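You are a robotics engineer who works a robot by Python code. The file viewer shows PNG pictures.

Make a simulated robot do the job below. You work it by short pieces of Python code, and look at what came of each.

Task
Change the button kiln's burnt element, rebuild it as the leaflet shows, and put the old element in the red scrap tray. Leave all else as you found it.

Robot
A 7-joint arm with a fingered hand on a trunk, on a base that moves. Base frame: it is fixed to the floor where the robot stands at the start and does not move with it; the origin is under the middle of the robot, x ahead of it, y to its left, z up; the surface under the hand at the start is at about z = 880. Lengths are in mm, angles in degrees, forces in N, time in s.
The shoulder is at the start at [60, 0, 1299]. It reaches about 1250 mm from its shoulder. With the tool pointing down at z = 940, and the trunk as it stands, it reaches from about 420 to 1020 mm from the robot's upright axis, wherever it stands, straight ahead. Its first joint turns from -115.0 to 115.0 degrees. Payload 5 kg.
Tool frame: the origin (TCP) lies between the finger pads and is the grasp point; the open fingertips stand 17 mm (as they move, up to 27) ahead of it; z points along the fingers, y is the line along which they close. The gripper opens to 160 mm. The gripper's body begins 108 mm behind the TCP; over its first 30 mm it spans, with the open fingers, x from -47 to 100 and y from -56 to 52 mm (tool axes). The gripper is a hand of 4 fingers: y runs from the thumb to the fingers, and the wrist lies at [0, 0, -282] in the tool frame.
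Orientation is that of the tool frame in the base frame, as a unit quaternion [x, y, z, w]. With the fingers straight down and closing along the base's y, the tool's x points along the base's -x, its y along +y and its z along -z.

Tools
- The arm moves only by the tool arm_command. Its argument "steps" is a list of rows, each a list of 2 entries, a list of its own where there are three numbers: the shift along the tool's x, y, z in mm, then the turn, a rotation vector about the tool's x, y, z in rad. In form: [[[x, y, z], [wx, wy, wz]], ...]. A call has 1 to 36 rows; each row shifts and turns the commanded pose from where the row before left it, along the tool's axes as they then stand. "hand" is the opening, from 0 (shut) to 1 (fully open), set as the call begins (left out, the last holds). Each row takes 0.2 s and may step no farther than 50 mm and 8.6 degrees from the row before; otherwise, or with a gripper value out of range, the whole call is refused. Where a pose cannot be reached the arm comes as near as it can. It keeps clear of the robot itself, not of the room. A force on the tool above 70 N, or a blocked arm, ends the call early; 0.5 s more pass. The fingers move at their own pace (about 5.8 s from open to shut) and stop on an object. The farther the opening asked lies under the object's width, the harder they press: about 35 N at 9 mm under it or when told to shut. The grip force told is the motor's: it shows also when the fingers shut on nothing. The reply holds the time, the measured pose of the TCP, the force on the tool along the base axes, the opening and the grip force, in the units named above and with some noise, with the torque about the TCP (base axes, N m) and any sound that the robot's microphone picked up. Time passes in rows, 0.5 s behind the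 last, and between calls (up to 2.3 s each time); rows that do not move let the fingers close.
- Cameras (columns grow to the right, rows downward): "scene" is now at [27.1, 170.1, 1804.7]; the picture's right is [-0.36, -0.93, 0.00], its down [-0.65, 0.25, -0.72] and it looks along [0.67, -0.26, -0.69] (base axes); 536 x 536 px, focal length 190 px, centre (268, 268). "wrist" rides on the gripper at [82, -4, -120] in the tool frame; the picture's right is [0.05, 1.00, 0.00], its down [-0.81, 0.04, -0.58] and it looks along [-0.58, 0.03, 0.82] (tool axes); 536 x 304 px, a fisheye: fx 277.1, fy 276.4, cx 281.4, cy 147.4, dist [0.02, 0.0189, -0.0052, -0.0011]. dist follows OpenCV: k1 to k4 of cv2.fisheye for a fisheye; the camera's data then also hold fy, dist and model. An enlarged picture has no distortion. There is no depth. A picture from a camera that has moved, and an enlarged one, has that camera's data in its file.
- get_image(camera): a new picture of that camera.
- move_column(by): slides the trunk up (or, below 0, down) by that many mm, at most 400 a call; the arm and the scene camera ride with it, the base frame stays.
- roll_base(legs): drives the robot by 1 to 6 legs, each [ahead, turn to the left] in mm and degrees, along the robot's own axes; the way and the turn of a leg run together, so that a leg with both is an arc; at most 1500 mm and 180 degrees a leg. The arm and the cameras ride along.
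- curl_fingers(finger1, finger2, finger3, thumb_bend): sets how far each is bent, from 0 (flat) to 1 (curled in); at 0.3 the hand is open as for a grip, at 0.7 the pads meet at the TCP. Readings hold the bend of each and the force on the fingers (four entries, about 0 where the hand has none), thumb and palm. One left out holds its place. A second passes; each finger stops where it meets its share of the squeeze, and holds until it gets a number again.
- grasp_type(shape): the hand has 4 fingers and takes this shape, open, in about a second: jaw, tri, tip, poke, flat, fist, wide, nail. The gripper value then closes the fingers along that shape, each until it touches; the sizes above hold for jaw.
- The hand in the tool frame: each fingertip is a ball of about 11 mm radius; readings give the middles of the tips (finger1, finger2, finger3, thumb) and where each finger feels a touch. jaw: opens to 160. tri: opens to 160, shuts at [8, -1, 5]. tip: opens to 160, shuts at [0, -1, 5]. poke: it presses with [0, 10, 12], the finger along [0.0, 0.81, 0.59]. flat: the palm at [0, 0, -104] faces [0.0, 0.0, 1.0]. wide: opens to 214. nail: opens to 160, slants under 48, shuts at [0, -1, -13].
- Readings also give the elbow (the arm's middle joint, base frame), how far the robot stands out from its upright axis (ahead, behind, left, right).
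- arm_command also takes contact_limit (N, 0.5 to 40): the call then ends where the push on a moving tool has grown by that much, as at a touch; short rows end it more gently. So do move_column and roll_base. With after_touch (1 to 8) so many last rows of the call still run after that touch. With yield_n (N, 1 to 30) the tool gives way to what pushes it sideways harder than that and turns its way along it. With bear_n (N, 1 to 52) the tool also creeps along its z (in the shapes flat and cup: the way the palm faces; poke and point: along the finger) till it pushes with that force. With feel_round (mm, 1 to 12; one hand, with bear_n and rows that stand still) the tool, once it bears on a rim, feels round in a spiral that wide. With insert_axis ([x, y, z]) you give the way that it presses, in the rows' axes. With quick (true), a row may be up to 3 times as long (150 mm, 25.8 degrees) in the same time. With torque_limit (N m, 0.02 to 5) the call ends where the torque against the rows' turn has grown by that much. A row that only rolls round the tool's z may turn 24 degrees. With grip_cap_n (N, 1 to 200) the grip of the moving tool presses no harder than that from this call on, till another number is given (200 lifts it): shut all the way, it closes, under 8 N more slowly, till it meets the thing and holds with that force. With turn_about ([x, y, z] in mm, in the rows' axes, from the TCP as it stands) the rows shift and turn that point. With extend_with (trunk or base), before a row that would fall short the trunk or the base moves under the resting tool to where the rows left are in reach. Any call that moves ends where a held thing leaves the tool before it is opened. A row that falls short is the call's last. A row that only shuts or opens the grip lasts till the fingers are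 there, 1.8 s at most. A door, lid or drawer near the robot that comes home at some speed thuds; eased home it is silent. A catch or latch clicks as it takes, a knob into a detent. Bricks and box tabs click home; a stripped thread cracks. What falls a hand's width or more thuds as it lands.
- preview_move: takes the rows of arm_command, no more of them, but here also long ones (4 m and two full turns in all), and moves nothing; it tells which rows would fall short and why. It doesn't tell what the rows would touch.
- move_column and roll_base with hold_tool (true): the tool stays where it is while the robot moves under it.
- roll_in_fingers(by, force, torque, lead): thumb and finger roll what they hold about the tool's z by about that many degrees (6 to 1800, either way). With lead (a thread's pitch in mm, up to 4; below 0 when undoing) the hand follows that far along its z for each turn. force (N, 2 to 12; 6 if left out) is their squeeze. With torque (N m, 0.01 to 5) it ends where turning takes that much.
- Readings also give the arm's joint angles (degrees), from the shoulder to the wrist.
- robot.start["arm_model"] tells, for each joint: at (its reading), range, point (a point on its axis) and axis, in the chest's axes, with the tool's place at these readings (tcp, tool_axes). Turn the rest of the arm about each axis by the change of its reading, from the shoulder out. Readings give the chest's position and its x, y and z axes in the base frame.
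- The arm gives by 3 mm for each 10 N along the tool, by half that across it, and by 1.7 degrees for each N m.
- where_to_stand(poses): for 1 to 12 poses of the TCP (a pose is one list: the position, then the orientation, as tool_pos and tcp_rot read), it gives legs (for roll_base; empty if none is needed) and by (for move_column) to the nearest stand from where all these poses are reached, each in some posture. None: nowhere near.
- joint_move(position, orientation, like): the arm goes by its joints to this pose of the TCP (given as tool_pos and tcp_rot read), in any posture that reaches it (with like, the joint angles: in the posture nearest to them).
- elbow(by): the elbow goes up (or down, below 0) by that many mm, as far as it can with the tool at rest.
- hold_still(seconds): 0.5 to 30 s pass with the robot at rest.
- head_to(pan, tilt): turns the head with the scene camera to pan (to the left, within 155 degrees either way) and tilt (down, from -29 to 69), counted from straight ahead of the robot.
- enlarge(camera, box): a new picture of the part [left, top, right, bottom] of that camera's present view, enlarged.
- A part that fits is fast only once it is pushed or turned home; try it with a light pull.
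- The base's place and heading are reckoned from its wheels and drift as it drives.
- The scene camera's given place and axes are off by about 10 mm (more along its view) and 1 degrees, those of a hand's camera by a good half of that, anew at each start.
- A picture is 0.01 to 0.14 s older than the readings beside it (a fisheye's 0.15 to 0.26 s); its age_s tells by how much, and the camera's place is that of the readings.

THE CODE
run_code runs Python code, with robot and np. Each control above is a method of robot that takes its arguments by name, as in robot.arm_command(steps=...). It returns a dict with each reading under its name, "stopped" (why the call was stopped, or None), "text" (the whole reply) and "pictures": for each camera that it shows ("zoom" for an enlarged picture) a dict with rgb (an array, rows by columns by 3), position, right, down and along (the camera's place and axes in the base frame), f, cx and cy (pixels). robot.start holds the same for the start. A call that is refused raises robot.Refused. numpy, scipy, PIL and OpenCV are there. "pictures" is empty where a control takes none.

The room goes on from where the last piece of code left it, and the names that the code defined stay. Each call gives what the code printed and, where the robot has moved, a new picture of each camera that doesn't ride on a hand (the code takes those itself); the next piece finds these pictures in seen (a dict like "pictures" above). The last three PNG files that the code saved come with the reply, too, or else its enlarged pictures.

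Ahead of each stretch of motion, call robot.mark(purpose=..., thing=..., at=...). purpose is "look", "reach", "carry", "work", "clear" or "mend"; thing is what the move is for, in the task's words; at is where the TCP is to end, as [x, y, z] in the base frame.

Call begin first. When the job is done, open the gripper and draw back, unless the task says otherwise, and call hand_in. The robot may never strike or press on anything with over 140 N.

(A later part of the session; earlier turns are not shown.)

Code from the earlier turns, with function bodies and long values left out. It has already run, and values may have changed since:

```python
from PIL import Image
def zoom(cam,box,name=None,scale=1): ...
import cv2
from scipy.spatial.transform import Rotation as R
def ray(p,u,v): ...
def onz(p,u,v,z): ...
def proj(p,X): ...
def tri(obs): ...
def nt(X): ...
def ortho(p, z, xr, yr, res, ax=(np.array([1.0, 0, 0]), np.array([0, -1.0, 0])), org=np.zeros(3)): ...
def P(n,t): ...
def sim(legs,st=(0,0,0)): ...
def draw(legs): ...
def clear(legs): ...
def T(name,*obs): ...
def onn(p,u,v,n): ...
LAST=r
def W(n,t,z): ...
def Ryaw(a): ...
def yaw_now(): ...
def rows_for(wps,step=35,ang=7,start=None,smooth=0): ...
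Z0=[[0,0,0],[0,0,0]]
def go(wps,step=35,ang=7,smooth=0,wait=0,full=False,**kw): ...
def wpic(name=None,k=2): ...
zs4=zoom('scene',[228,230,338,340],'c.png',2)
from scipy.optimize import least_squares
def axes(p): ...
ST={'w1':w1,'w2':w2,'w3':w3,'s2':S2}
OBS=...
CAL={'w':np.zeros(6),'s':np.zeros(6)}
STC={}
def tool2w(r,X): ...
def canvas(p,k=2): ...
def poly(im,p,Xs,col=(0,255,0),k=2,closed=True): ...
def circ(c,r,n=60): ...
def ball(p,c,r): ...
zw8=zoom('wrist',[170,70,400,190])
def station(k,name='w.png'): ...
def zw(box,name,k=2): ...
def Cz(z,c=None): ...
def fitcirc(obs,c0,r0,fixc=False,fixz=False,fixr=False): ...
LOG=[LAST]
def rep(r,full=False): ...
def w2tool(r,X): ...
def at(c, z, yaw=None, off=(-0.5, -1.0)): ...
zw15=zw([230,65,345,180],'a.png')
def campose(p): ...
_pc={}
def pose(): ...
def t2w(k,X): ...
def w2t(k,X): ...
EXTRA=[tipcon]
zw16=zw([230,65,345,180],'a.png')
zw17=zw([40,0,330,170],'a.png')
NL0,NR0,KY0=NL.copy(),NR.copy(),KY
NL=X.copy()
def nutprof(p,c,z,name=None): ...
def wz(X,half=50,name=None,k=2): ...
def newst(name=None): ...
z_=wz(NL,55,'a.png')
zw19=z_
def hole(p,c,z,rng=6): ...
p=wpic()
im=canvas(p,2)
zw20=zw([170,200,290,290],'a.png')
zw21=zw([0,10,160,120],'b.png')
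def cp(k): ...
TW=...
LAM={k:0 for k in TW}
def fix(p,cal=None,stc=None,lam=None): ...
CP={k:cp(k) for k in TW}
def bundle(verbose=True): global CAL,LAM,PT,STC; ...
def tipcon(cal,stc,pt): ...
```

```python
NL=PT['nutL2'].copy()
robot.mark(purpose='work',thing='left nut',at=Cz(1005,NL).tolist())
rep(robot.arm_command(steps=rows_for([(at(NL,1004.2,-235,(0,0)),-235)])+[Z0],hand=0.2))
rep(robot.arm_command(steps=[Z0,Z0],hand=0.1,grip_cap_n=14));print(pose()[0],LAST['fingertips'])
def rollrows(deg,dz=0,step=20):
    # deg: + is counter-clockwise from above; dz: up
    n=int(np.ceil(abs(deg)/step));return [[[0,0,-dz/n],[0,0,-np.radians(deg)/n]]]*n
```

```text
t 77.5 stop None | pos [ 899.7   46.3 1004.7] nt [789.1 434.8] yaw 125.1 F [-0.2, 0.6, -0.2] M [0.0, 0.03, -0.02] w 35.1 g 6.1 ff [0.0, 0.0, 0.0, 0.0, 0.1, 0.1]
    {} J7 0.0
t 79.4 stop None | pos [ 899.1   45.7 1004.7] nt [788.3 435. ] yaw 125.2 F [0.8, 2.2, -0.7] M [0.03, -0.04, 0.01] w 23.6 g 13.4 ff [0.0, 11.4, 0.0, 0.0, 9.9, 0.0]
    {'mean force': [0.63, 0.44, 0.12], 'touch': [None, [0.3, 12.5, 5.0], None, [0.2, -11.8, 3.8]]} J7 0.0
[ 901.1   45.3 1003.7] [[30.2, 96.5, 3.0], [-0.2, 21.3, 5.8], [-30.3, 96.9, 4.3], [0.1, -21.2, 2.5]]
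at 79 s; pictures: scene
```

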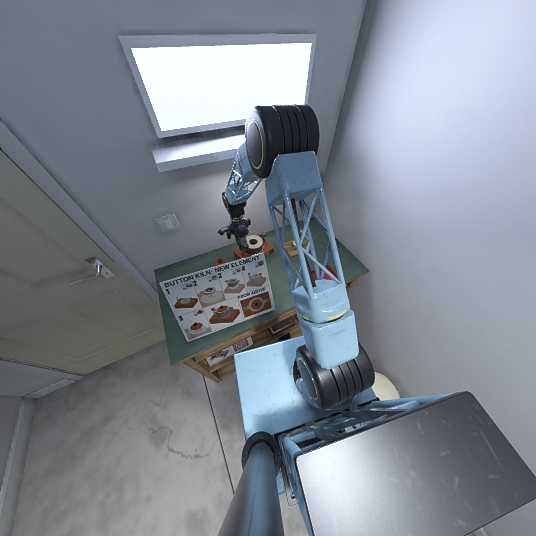

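```python
k=newst();za_=wz(NL,55)
rep(robot.arm_command(steps=rollrows(40,0.2,5)+[Z0],torque_limit=0.4))
k=newst();zb_=wz(NL,55)
def pair(ps,c,z,name='a.png'):
    ims=[]
    for p in ps:
        h,sc=hole(p,c,z);print(h,sc,w2t(p['st'],h))
        im=ortho(fix(p),z,(-30,30),(-30,30),0.08,org=np.array(c)).copy()
        cv2.circle(im,(375,375),int(13.1/0.08),(255,0,0),1)
        for t_ in range(0,360,15): cv2.line(im,(int(375+140*np.cos(np.radians(t_))),int(375+140*np.sin(np.radians(t_)))),(int(375+155*np.cos(np.radians(t_))),int(375+155*np.sin(np.radians(t_)))),(0,0,255),1)
        ims.append(im)
    Image.fromarray(np.hstack(ims)).save(name)
pair([za_,zb_],NL,998.1)
```

```text
t 81.4 stop None | pos [ 898.9   45.6 1005. ] nt [788.1 435. ] yaw 165.6 F [1.8, 4.2, -0.5] M [0.03, -0.01, 0.02] w 23.5 g 14.0 ff [0.0, 12.4, 0.1, 0.1, 9.5, 0.0]
    {'touch': [None, [0.2, 13.7, 5.3], None, [0.3, -12.4, 3.8]]} J7 -32.8
[901.   44.7 998.1] 0.78 [-0.4 -0.5  5.6]
[901.   45.4 998.1] 1.14 [-1.1 -0.3  7. ]
at 81 s; pictures: scene, a.png
```

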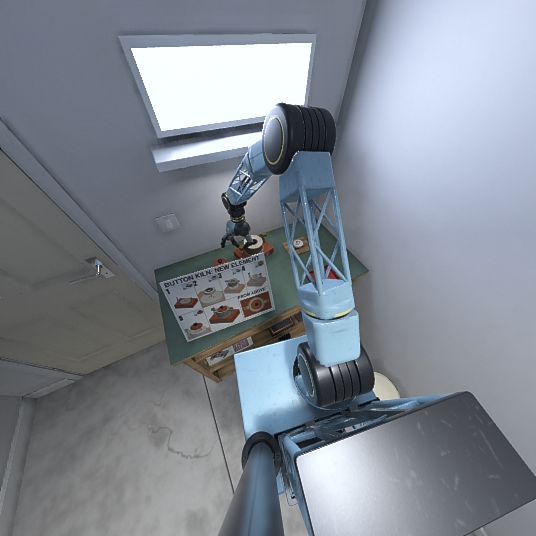

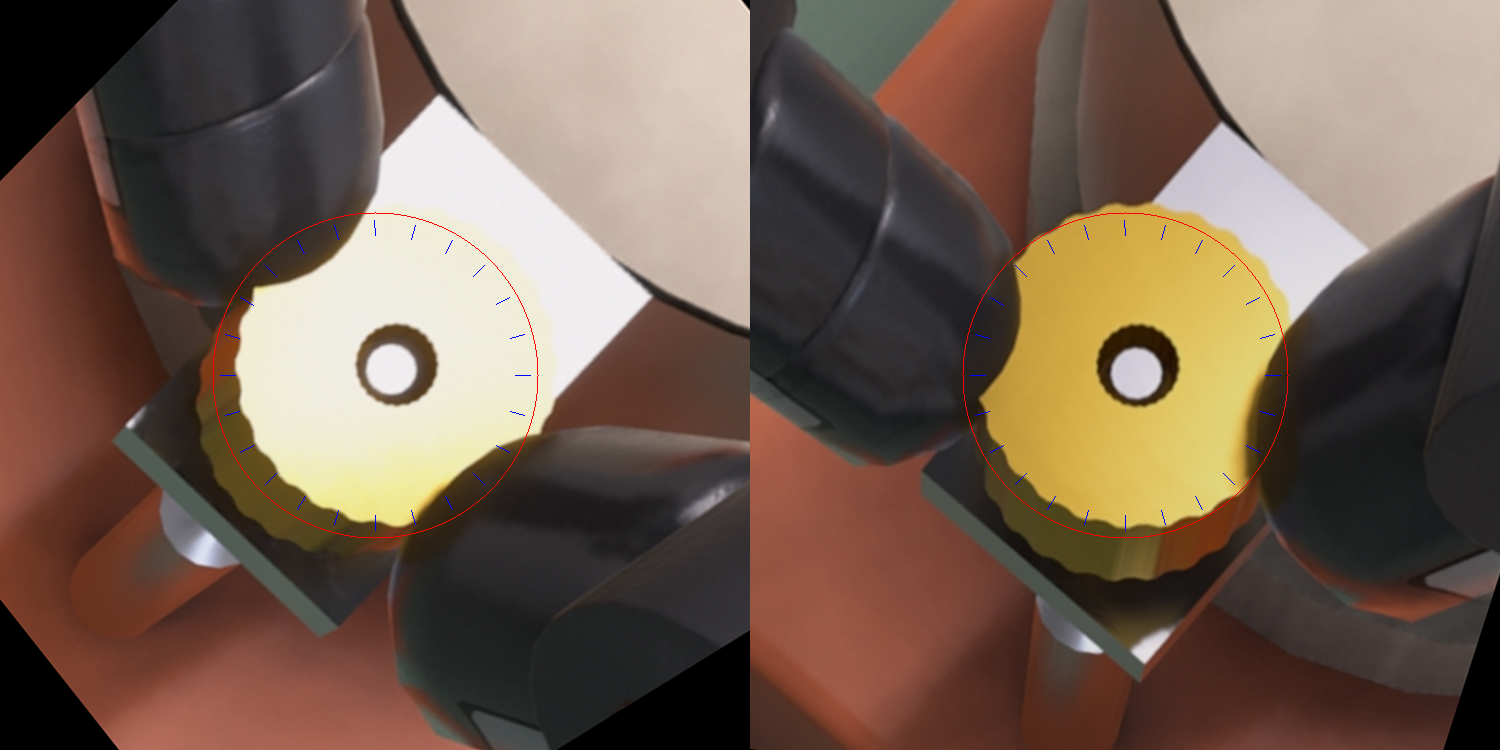

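```python
rep(robot.arm_command(steps=rollrows(125,0.9,10)+[Z0,Z0],torque_limit=0.15))
k=newst('w.png');zc_=wz(NL,55)
pair([zb_,zc_],NL,998.1);print(pose()[0],LAST['fingertips'])
```

```text
t 84.4 stop None | pos [ 898.9   45.6 1006.1] nt [788.1 435. ] yaw -69.4 F [-0.5, 0.4, -2.6] M [0.01, -0.03, -0.06] w 23.3 g 13.5 ff [0.0, 11.0, 0.0, 0.0, 10.3, 0.0]
    {'mean force': [-0.06, 0.16, -2.59], 'touch': [None, [-0.4, 11.7, 6.0], None, [0.7, -12.7, 5.4]]} J7 -137.5
[901.   45.4 998.1] 1.14 [-1.1 -0.3  7. ]
[900.8  47.2 998.1] 0.58 [-0.8 -0.8  6.8]
[ 900.3   46.2 1004.9] [[30.2, 94.3, 3.6], [0.3, 20.4, 6.4], [-30.5, 94.4, 5.5], [0.2, -23.7, 3.0]]
at 84 s; pictures: scene, w.png, a.png
```

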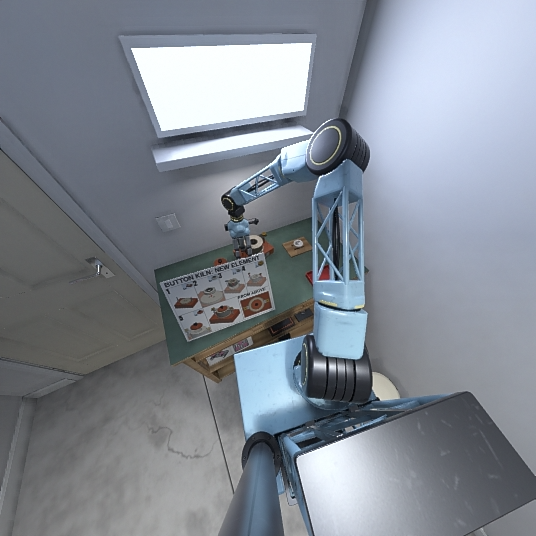

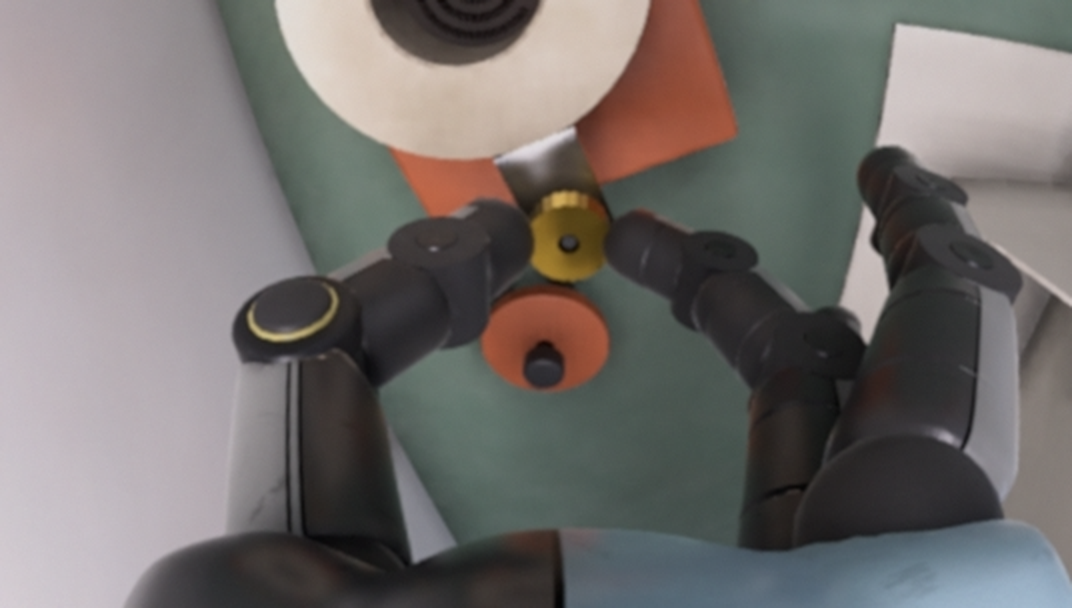

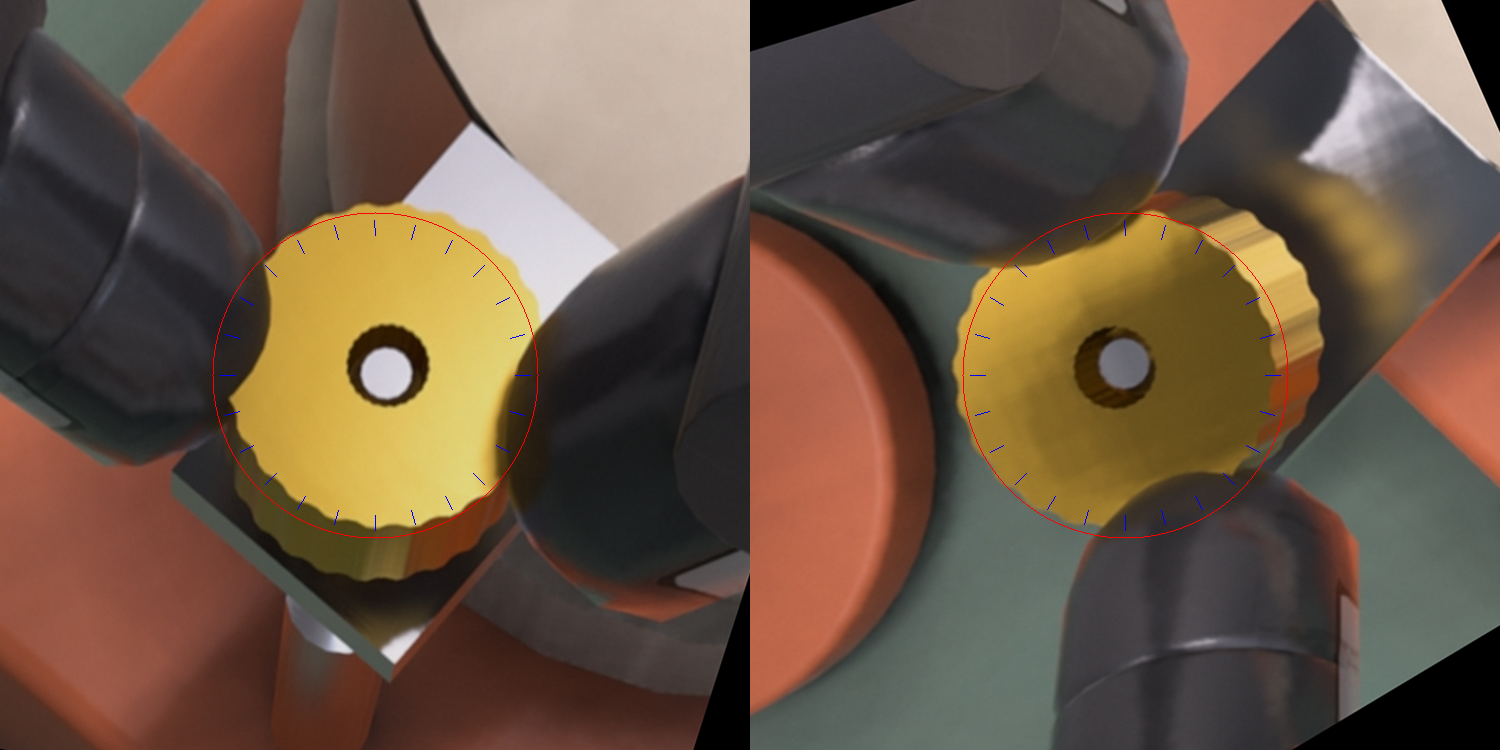

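```python
def disc(p,h):
    # offset of the stud's top from the hole's middle -> its depth under the nut's top
    im=ortho(fix(p),h[2],(-6,6),(-6,6),0.04,org=np.array(h)).astype(float)
    b=cv2.GaussianBlur(im[...,2],(0,0),1);yy,xx=np.mgrid[:300,:300];m=np.hypot(xx-150,yy-150)<76
    th=(np.percentile(b[m],97)+np.percentile(b[m],20))/2;mm=m&(b>th)
    d=np.array(fix(p)['position'])-h;tn=np.hypot(*d[:2])/d[2];e=d[:2]/np.hypot(*d[:2])
    s_=((150-yy[mm])*e[0]+(150-xx[mm])*e[1])*0.04
    return round((np.percentile(s_,0.5)+1.97)/tn,2)
for p_,c_ in [(zw15,NL0),(zw19,NL),(za_,NL),(zb_,NL),(zc_,NL)]: print(disc(p_,hole(p_,c_,998.1)[0]))
def stroke(deg,rise,back,dz_back,c,ztop,cap=8,step=15,shift=(0,0),**kw):
    rows=[Z0]+rollrows(back,dz_back,22)
    if np.any(shift): rows+=[[[shift[0],shift[1],0],[0,0,0]]]
    r1=rep(robot.arm_command(steps=rows,hand=0.21))
    if r1['stopped']: return None
    r2=rep(robot.arm_command(steps=[Z0]+rollrows(deg,rise,step)+[Z0,Z0],hand=0.1,grip_cap_n=cap,**kw))
    k=newst();p=wz(Cz(ztop,c),55);h,sc=hole(p,c,ztop);print('   TCP',pose()[0],'hole',h,sc,'in tool',w2t(k,h),'depth',disc(p,h))
    return p
TURN=165
zd_=stroke(295,1.3,-290,-0.7,NL,999.3,torque_limit=0.2);TURN+=295
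pair([zc_,zd_],NL,999.3)
```

```text
0.96
0.87
0.92
1.09
1.39
t 88.9 stop None | pos [ 898.8   46.1 1006.7] nt [788.3 434.5] yaw 0.4 F [-0.5, -0.2, 0.5] M [-0.03, 0.0, -0.01] w 34.3 g 0.2 ff [0.0, 0.1, 0.1, 0.0, 0.1, 0.1]
    {} J7 101.8
t 95.1 stop None | pos [ 898.6   46.2 1008.3] nt [788.2 434.3] yaw -64.6 F [-0.6, 0.2, 2.6] M [0.0, -0.04, -0.01] w 22.3 g 8.2 ff [0.0, 7.1, 0.0, 0.0, 7.3, 0.0]
    {'mean force': [-0.38, 0.88, 0.4], 'touch': [None, [1.1, 11.5, 6.9], None, [-1.2, -13.4, 7.0]]} J7 -141.4
   TCP [ 899.1   47.4 1008.7] hole [900.4  48.7 999.3] 0.87 in tool [-0.6 -1.7  9.4] depth 2.08
[901.1  46.6 999.3] 0.58 [-0.1 -0.8  5.6]
[900.4  48.7 999.3] 0.87 [-0.6 -1.7  9.4]
at 95 s; pictures: scene, a.png
```

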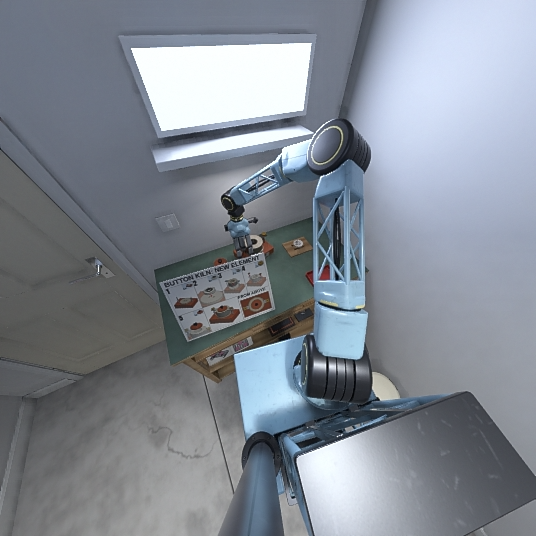

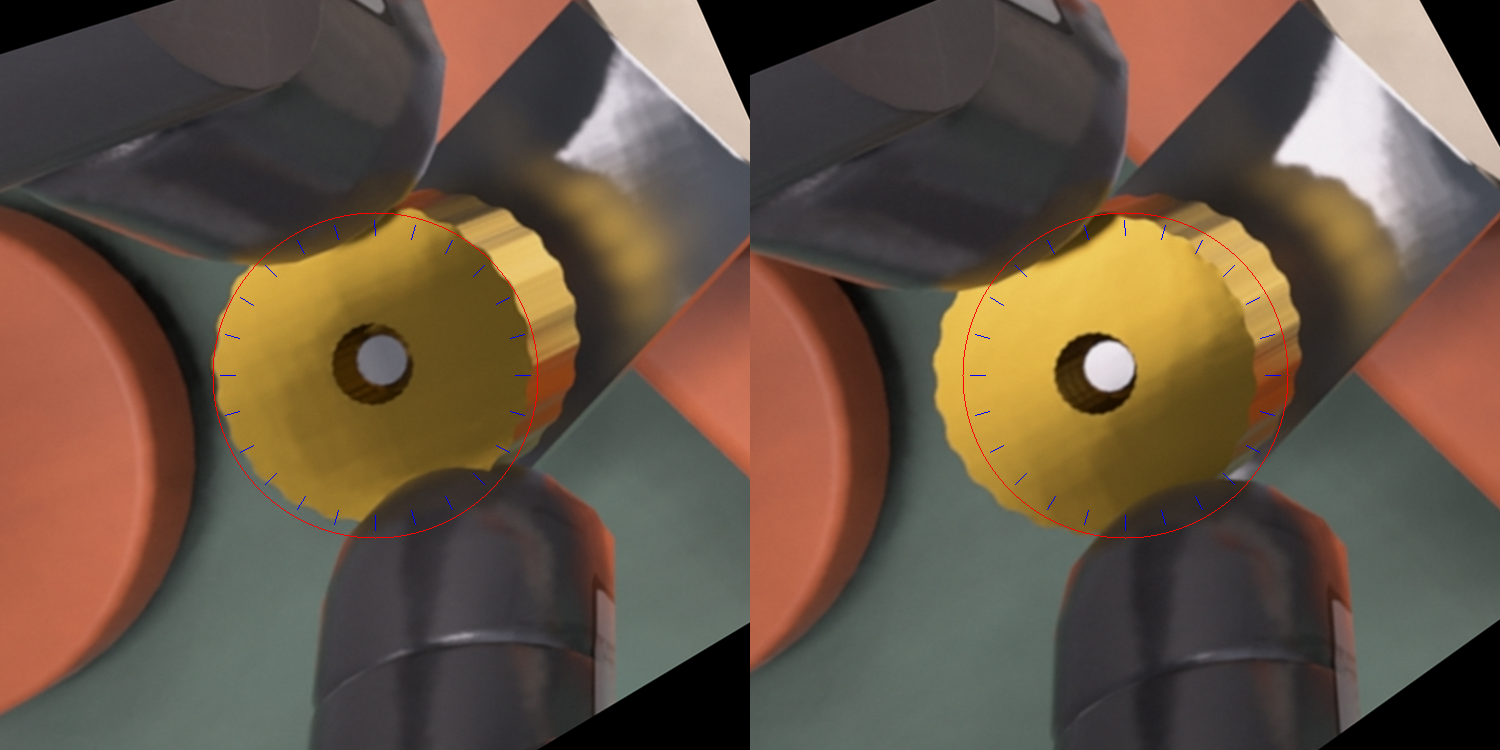

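```python
def pose():
    if _pc.get('t')!=LAST['t']:
        _pc['t']=LAST['t'];_pc['p']=campose(wpic())
    return 0.65*_pc['p'][0]+0.35*np.array(LAST['tool_pos']),_pc['p'][1]
def rollw(deg,d,step=20):
    n=int(np.ceil(abs(deg)/step));Q=pose()[1];rows=[]
    for i in range(n):
        rv=[0,0,-np.radians(deg)/n];rows.append([Q.inv().apply(np.array(d)/n).tolist(),rv]);Q=Q*R.from_rotvec(rv)
    return rows
def brief(r):
    global LAST
    LAST=r;LOG.append(r)
    ex=[l for l in r['text'].split('\n') if 'sound' in l or 'heard' in l]
    print('t',r['t'],r['stopped'],'pos',pose()[0],'yaw %.0f'%yaw_now(),'F',r.get('mean force',r['contact_force']),'Mz',r['wrist_torque'][2],'w',r['grip_width'],[x for x in r.get('touch',[]) if x],ex)
    return r
def stroke(deg,rise,c,ztop,zt,cap=8,step=17,back=None,gain=0.7,**kw):
    d=(Cz(zt,c)-pose()[0])*[gain,gain,1]
    r1=brief(robot.arm_command(steps=[Z0]+rollw(-deg if back is None else back,d,23),hand=0.21))
    if r1['stopped']: return None
    r2=brief(robot.arm_command(steps=[Z0]+rollrows(deg,rise,step)+[Z0,Z0],hand=0.1,grip_cap_n=cap,**kw))
    k=newst();p=wz(Cz(ztop,c),55);h,sc=hole(p,c,ztop);print('   hole',h,sc,'in tool',w2t(k,h),'depth',disc(p,h))
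    return p
ps=[]
for i in range(2):
    TURN+=295
    ps.append(stroke(295,1.3,NL,998.0+TURN/360,1005.0,torque_limit=0.2))
    if LAST['stopped']: break
pair(ps,NL,998+TURN/360)
```

```text
t 99.3 None pos [ 901.2   44.6 1005. ] yaw 0 F [1.0, -0.4, -0.3] Mz -0.01 w 34.7 [] []
t 104.3 None pos [ 899.8   45.7 1005.9] yaw -64 F [-3.98, 0.69, -0.49] Mz -0.04 w 21.7 [[-0.5, 13.3, 6.2], [0.9, -13.2, 3.9]] []
   hole [ 900.    46.4 1000.1] 0.62 in tool [-0.6 -0.6  6. ] depth 2.93
t 108.6 None pos [ 901.    44.1 1004.4] yaw 0 F [1.1, -0.2, -0.4] Mz 0.02 w 33.0 [] []
t 113.8 None pos [ 900.    44.7 1005.3] yaw -64 F [-3.6, 1.5, -0.26] Mz -0.03 w 23.5 [[-1.2, 12.9, 6.4], [-0.6, -12.6, 3.0]] []
   hole [ 901.    45.5 1000.9] 0.57 in tool [-0.5 -0.8  4. ] depth 3.69
[ 900.2   46.  1000.9] 0.62 [-0.2 -0.6  5.2]
[ 901.    45.5 1000.9] 0.57 [-0.5 -0.8  4. ]
at 114 s; pictures: scene, a.png
```

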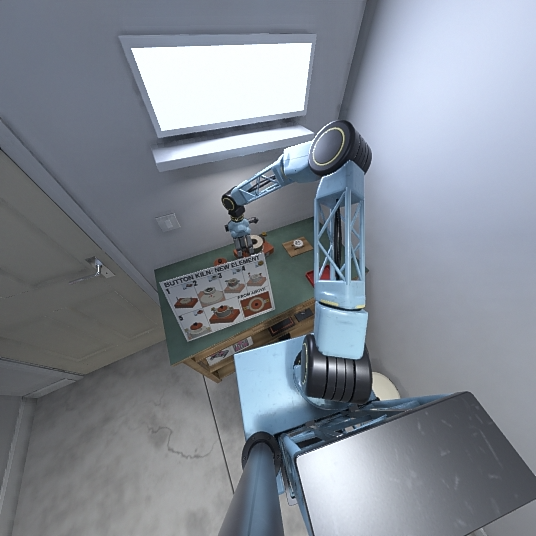

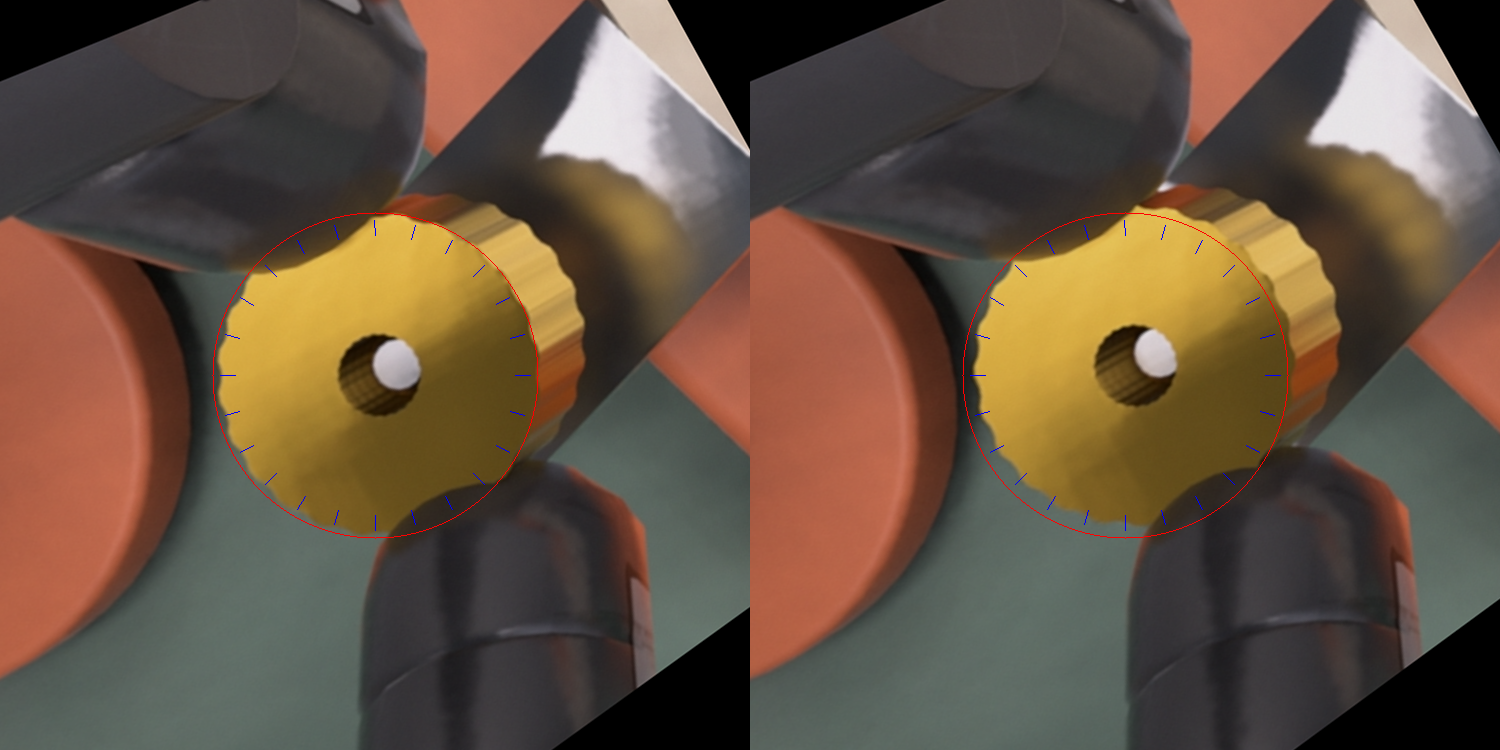

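```python
print(LOG[-2]['elbow'],nt(np.array(LOG[-2]['elbow'])),LOG[-2]['joint angles'])
def stroke(deg,rise,c,ztop,zt,cap=8,step=17,back=None,gain=0.5,**kw):
    F=np.array(LAST.get('mean force',[0,0,0]))
    d=(Cz(zt,c)-pose()[0])*[gain,gain,0.8]+F*[0.08,0.08,0.3]
    r1=brief(robot.arm_command(steps=[Z0]+rollw(-deg if back is None else back,d,23.6),hand=0.21))
    if r1['stopped']: return None
    r2=brief(robot.arm_command(steps=[Z0]+rollrows(deg,rise,step)+[Z0,Z0,Z0],hand=0.1,grip_cap_n=cap,**kw))
    k=newst();p=wz(Cz(ztop,c),55);h,sc=hole(p,c,ztop);print('   hole',h,sc,'in tool',w2t(k,h),'depth',disc(p,h),'turns %.2f'%(TURN/360))
    return p
ps=[]
for i in range(4):
    TURN+=330;top=998.0+TURN/360
    ps.append(stroke(330,2.0,NL,top,max(1005,top+1.5),torque_limit=0.2,step=19.5))
    if LAST['stopped']: break
pair(ps[-2:],NL,top)
```

```text
[564.2, -48.5, 1589.2] [ 454.   338.6 1589.2] [-27.4, 42.6, -23.8, 98.3, 23.4, 44.0, 101.7]
t 119.7 None pos [ 899.4   46.7 1007. ] yaw -35 F [-0.2, -0.3, 0.0] Mz 0.04 w 33.9 [] []
t 124.8 None pos [ 899.8   46.7 1007.5] yaw -65 F [-1.68, -0.08, -0.55] Mz -0.02 w 22.4 [[-0.3, 13.0, 6.6], [-0.6, -13.2, 4.0]] []
   hole [ 900.5   47.3 1001.8] 0.48 in tool [-0.1 -0.4  5.6] depth 5.44 turns 3.83
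t 129.4 None pos [ 900.3   45.4 1004.5] yaw -35 F [0.2, -0.9, -0.9] Mz -0.02 w 32.9 [] []
t 134.4 None pos [ 899.7   45.8 1006.6] yaw -64 F [-0.43, -0.44, -0.32] Mz 0.03 w 21.6 [[-0.3, 12.5, 6.1], [0.3, -14.1, 4.0]] []
   hole [ 899.9   47.9 1002.8] 0.49 in tool [-1.3 -0.7  3.9] depth -1.68 turns 4.75
t 139.0 None pos [ 899.5   46.1 1006.4] yaw -35 F [0.9, -0.5, -0.3] Mz 0.01 w 33.2 [] []
t 144.0 None pos [ 899.6   45.5 1007.6] yaw -64 F [-0.37, -0.33, -0.19] Mz -0.01 w 20.6 [[0.1, 12.7, 5.3], [0.0, -11.8, 4.0]] []
   hole [ 899.9   46.3 1003.7] 0.55 in tool [-0.6 -0.4  4.1] depth -1.33 turns 5.67
t 148.9 None pos [ 899.8   46.9 1005.9] yaw -35 F [0.5, -0.9, 0.4] Mz 0.03 w 32.2 [] []
t 154.1 None pos [ 899.2   47.3 1007. ] yaw -64 F [-0.38, -0.23, -0.44] Mz 0.0 w 21.9 [[-0.1, 12.7, 5.9], [0.9, -12.9, 4.6]] []
   hole [ 900.3   47.  1004.6] 0.33 in tool [ 1.  -0.6  2.2] depth -1.68 turns 6.58
[ 900.1   45.8 1004.6] 0.54 [-0.1 -0.3  3.1]
[ 900.3   47.  1004.6] 0.33 [ 1.  -0.6  2.2]
at 154 s; pictures: scene, a.png
```

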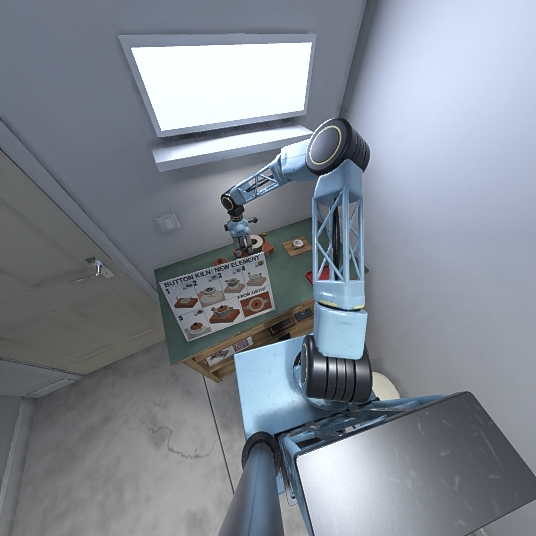

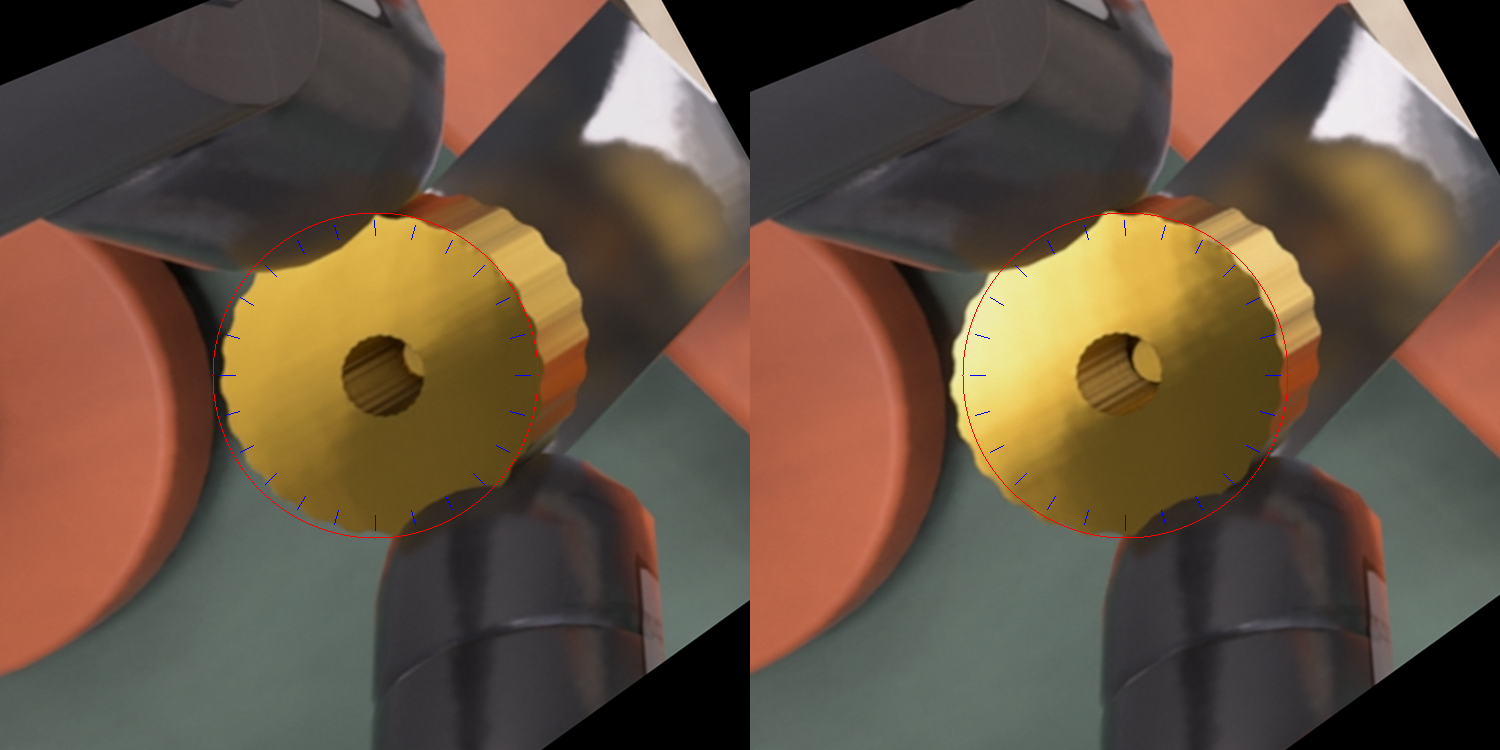

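```python
robot.mark(purpose='carry',thing='left nut',at=Cz(1030,NL).tolist())
rep(robot.arm_command(steps=[[[0,0,-3],[0,0,0]]]*4+[[[0,0,-5],[0,0,0]]]*4+[Z0,Z0],contact_limit=3.5))
k=newst('w.png');z_=wz(Cz(1010,NL),70,'a.png')
zs6=zoom('scene',[225,215,275,265],'b.png',1.5)
```

```text
t 156.2 stop None | pos [ 899.7   46.1 1039.2] nt [789. 435.] yaw -64.5 F [0.4, -0.1, 0.5] M [-0.04, 0.02, 0.01] w 21.9 g 7.8 ff [0.0, 6.8, 0.0, 0.0, 6.8, 0.0]
    {'mean force': [-0.52, -0.14, -0.17], 'touch': [None, [0.0, 11.4, 5.7], None, [0.0, -13.6, 3.5]]} J7 -143.7
at 156 s; pictures: scene, w.png, a.png, b.png
```

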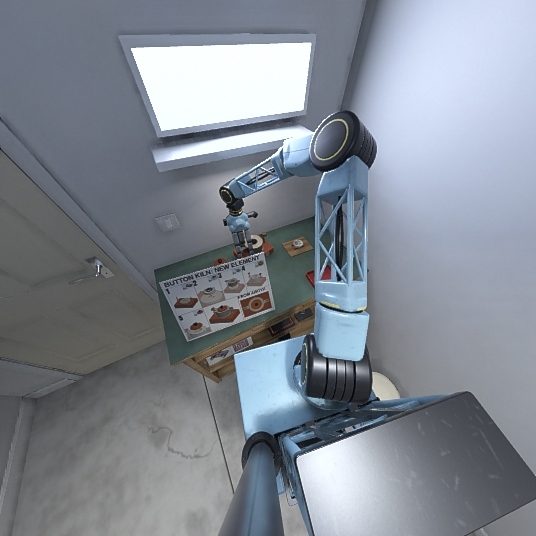

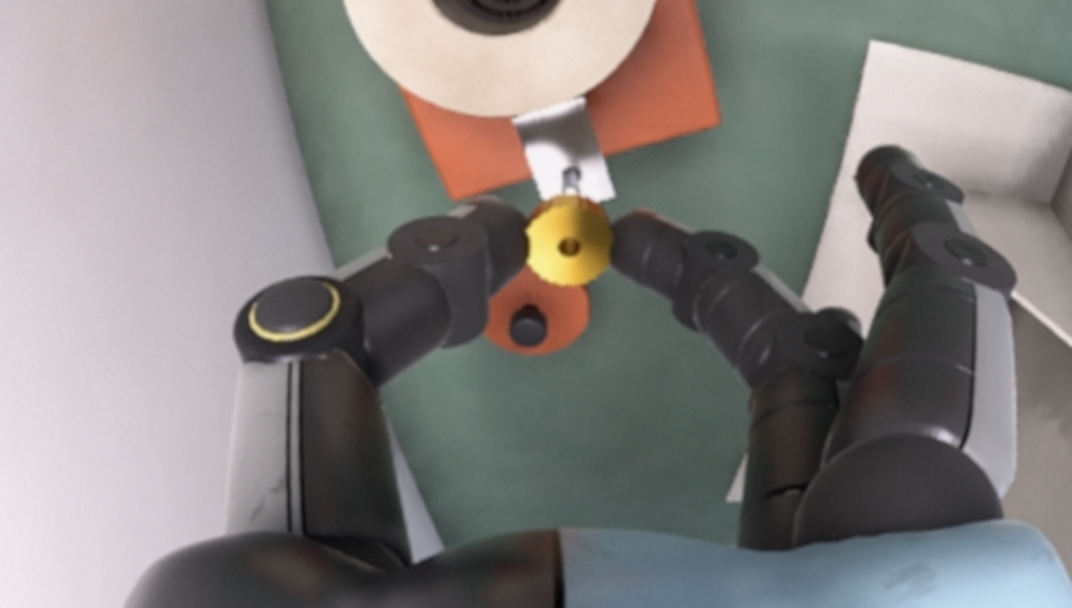

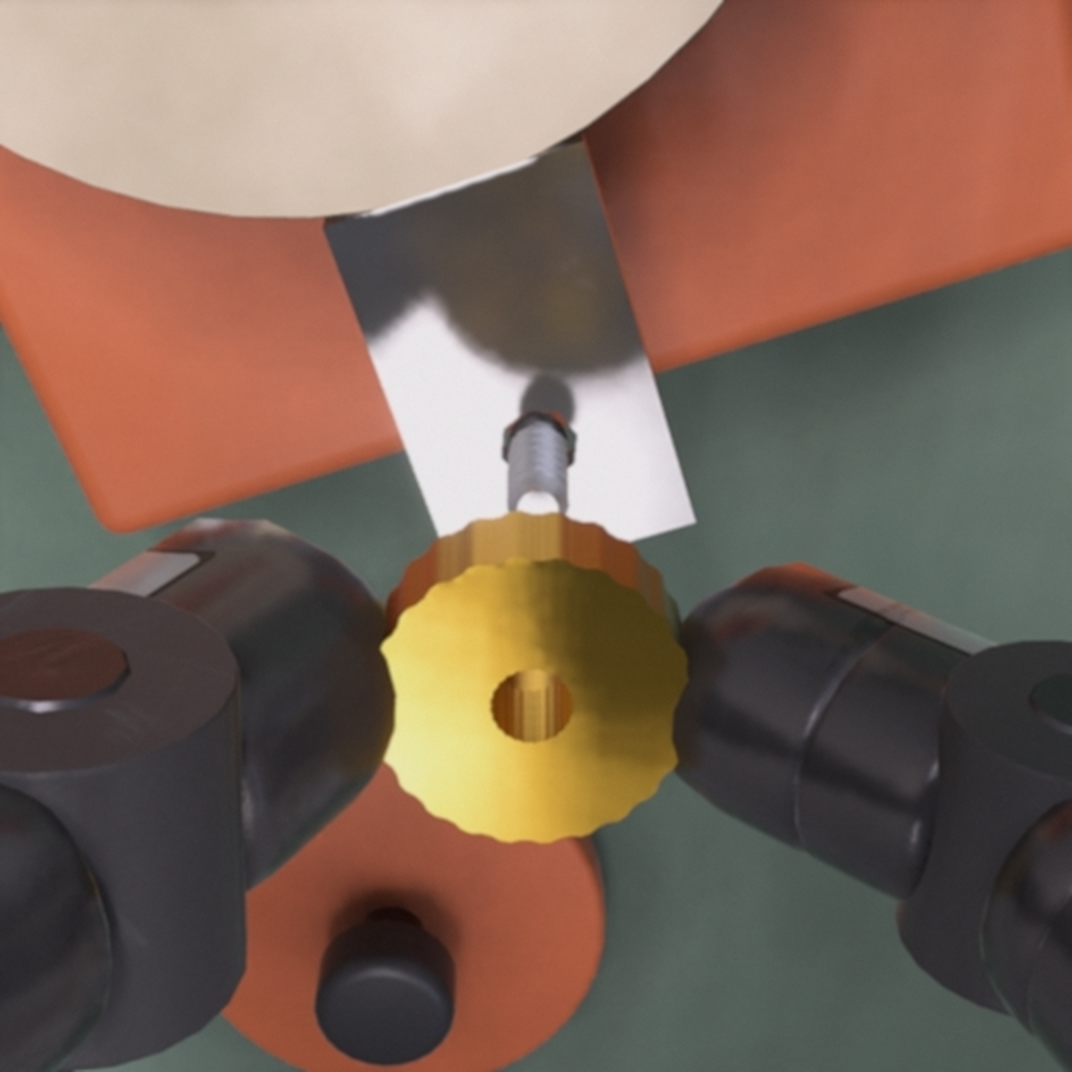

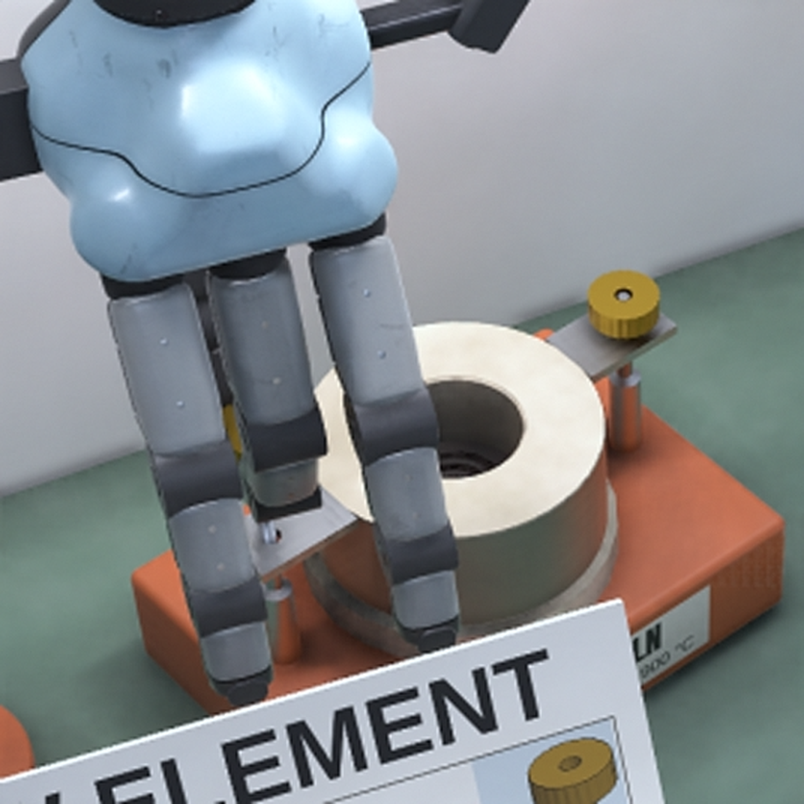

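```python
NUT1=LAST;zn1=z_
def go(wps,step=35,ang=8,smooth=0,wait=1,full=False,**kw):
    rows=rows_for(wps,step,ang,smooth=smooth)+[Z0]*wait
    return rep(robot.arm_command(steps=rows,**kw),full)
def nutpose(p,pts):
    # circle of r=13.05 fitted in the tool frame (level)
    k=p['st'];P0=campose(ST[k])[0]
    c,r_,e=fitcirc([(p,pts)],P0-[0,0,3],12.95,fixr=True);return w2t(k,c),e
print(nutpose(zn1,[(381,655),(440,580),(500,560),(560,560),(660,610),(688,665),(670,765),(610,822),(530,843),(450,825),(395,775)]))
P1=W(790,849.5,0)
robot.mark(purpose='carry',thing='left nut',at=Cz(904,P1).tolist())
go([(W(780,690,1035),-140),(Cz(985,P1),-190),(Cz(940,P1),-193,25)],step=40,smooth=1)
k=newst('w.png');z_=wz(Cz(890,P1),90,'a.png')
```

```text
(array([ 1.1, -0.7,  2. ]), 0.37)
t 160.7 stop None | pos [1118.4 -304.9  940.3] nt [790.  848.6] yaw 167.1 F [-0.5, -0.1, 0.3] M [-0.01, 0.01, 0.02] w 21.9 g 8.3 ff [0.0, 6.9, 0.0, 0.0, 6.8, 0.1]
    {'touch': [None, [0.2, 12.6, 5.7], None, [-0.1, -11.8, 4.2]]} J7 -67.2
at 161 s; pictures: scene, w.png, a.png
```

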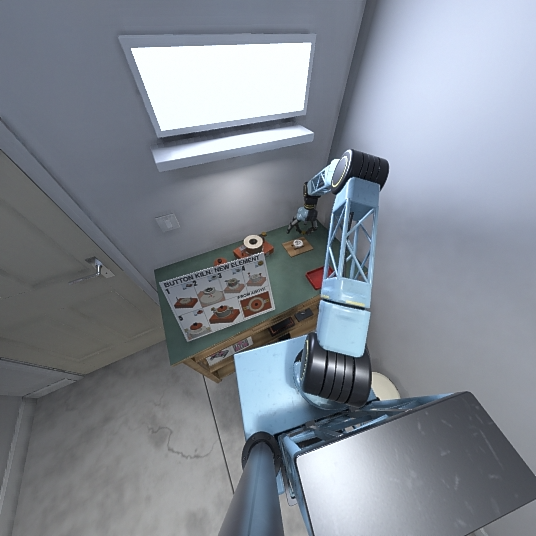

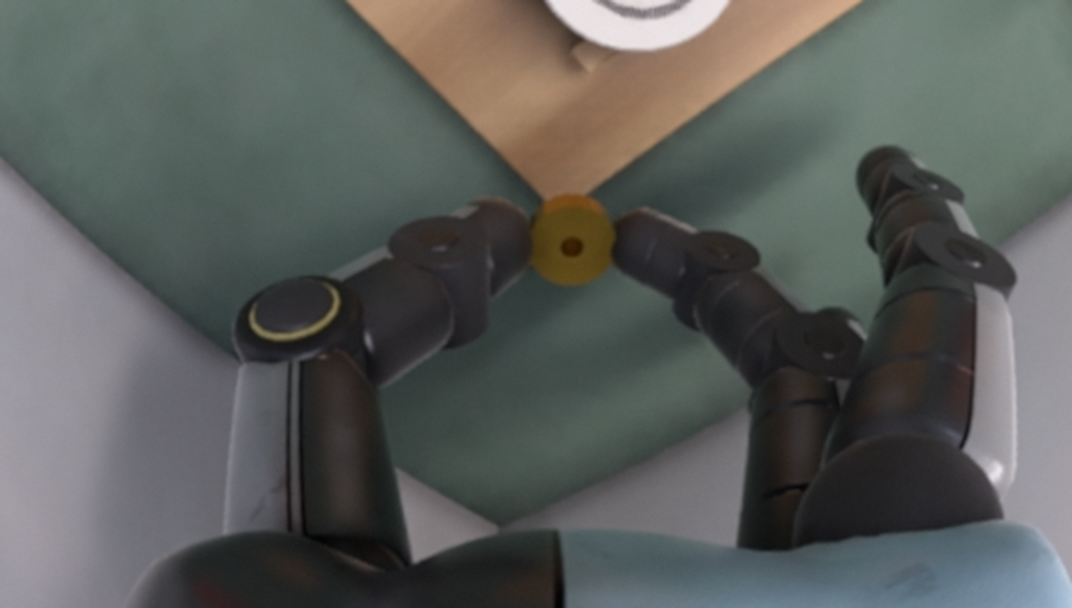

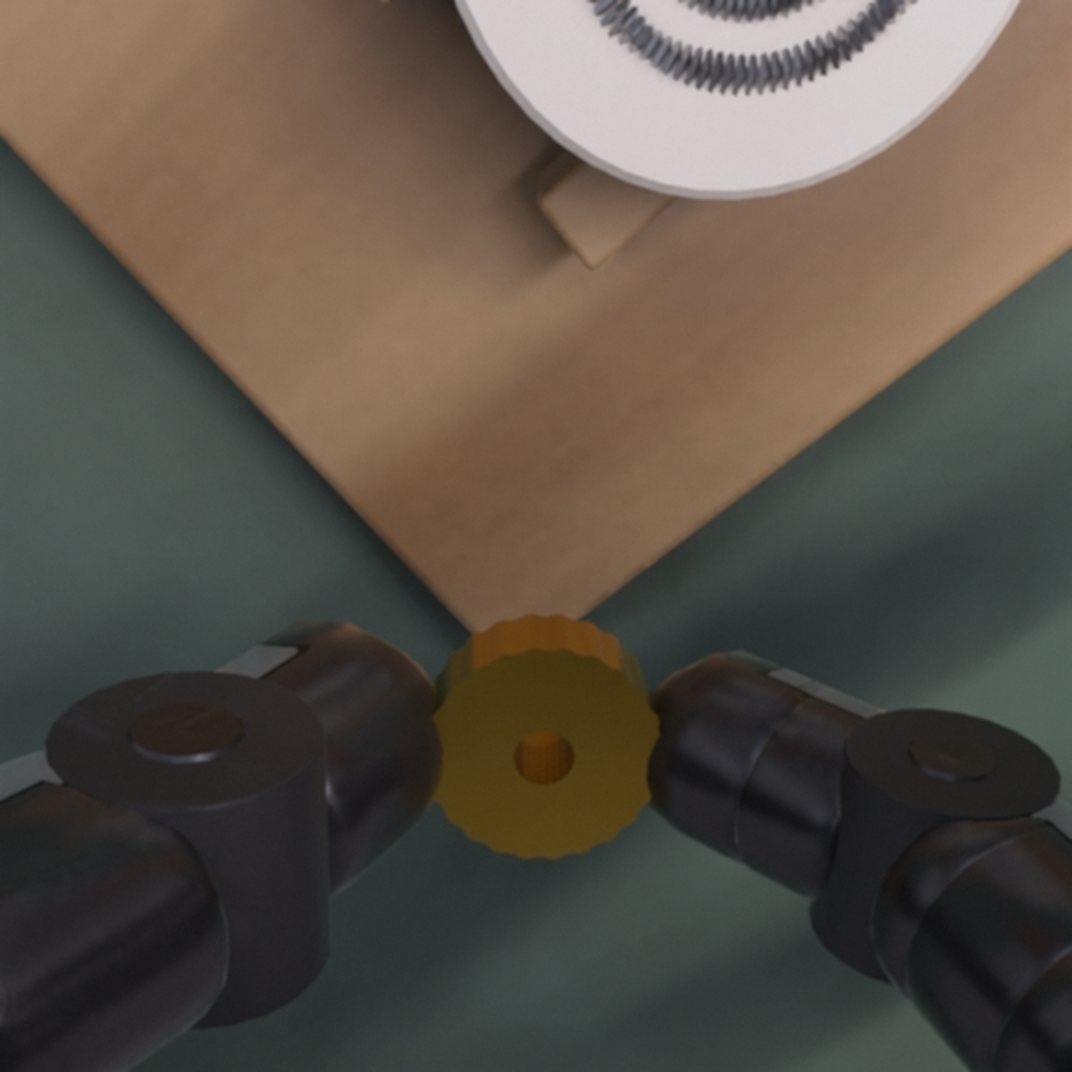

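```python
q=fix(z_)
e1=[nt(onz(q,u/2,v/2,886)) for u,v in [(0,133),(250,395),(474,633)]];e2=[nt(onz(q,u/2,v/2,886)) for u,v in [(1070,248),(830,430),(580,622)]]
print(e1,e2)
tE=e1[-1][1];nE=e2[-1][0]
P1=W(nE-10.5,tE-10.5,0);print(nt(P1))
go([(at(P1,912,-193,(0.5,-0.5)),-193)],step=14,wait=0)
go([(at(P1,897,-193,(0.5,-0.5)),-193)],step=2,contact_limit=2.5,wait=0)
k=newst('w.png');z_=wz(Cz(895,P1),70,'a.png')
```

```text
[array([708.8, 860.5, 886. ]), array([748.2, 861.3, 886. ]), array([791.6, 862.5, 886. ])] [array([801.7, 774.5, 886. ]), array([800.9, 808.5, 886. ]), array([800.2, 850.2, 886. ])]
[789.9 852.2   0. ]
t 161.5 stop None | pos [1119.6 -306.9  911.7] nt [789.9 850.9] yaw 166.7 F [-0.1, -0.3, -0.7] M [-0.01, -0.03, 0.01] w 21.9 g 7.9 ff [0.0, 6.8, 0.0, 0.0, 6.8, 0.1]
    {'touch': [None, [-0.9, 12.3, 6.4], None, [0.7, -12.1, 4.2]]} J7 -66.9
t 162.9 stop stopped in row 5: the force on the tool changed by as much as was asked; the commanded pose now lies on the row's line, as far along as the tool got | pos [1121.4 -308.6  907.6] nt [790.6 853.3] yaw 166.9 F [-0.3, -0.6, 1.9] M [0.03, -0.02, -0.01] w 21.9 g 7.2 ff [0.0, 8.8, 0.0, 0.1, 7.1, 0.0]
    {'touch': [None, [0.7, 13.7, 7.8], None, [0.5, -11.9, 4.4]]} J7 -67.1
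    ["stopped in row 5: the force on the tool changed by as much as was asked; the commanded pose now lies on the row's line, as far along as the tool got"]
at 163 s; pictures: scene, w.png, a.png
```

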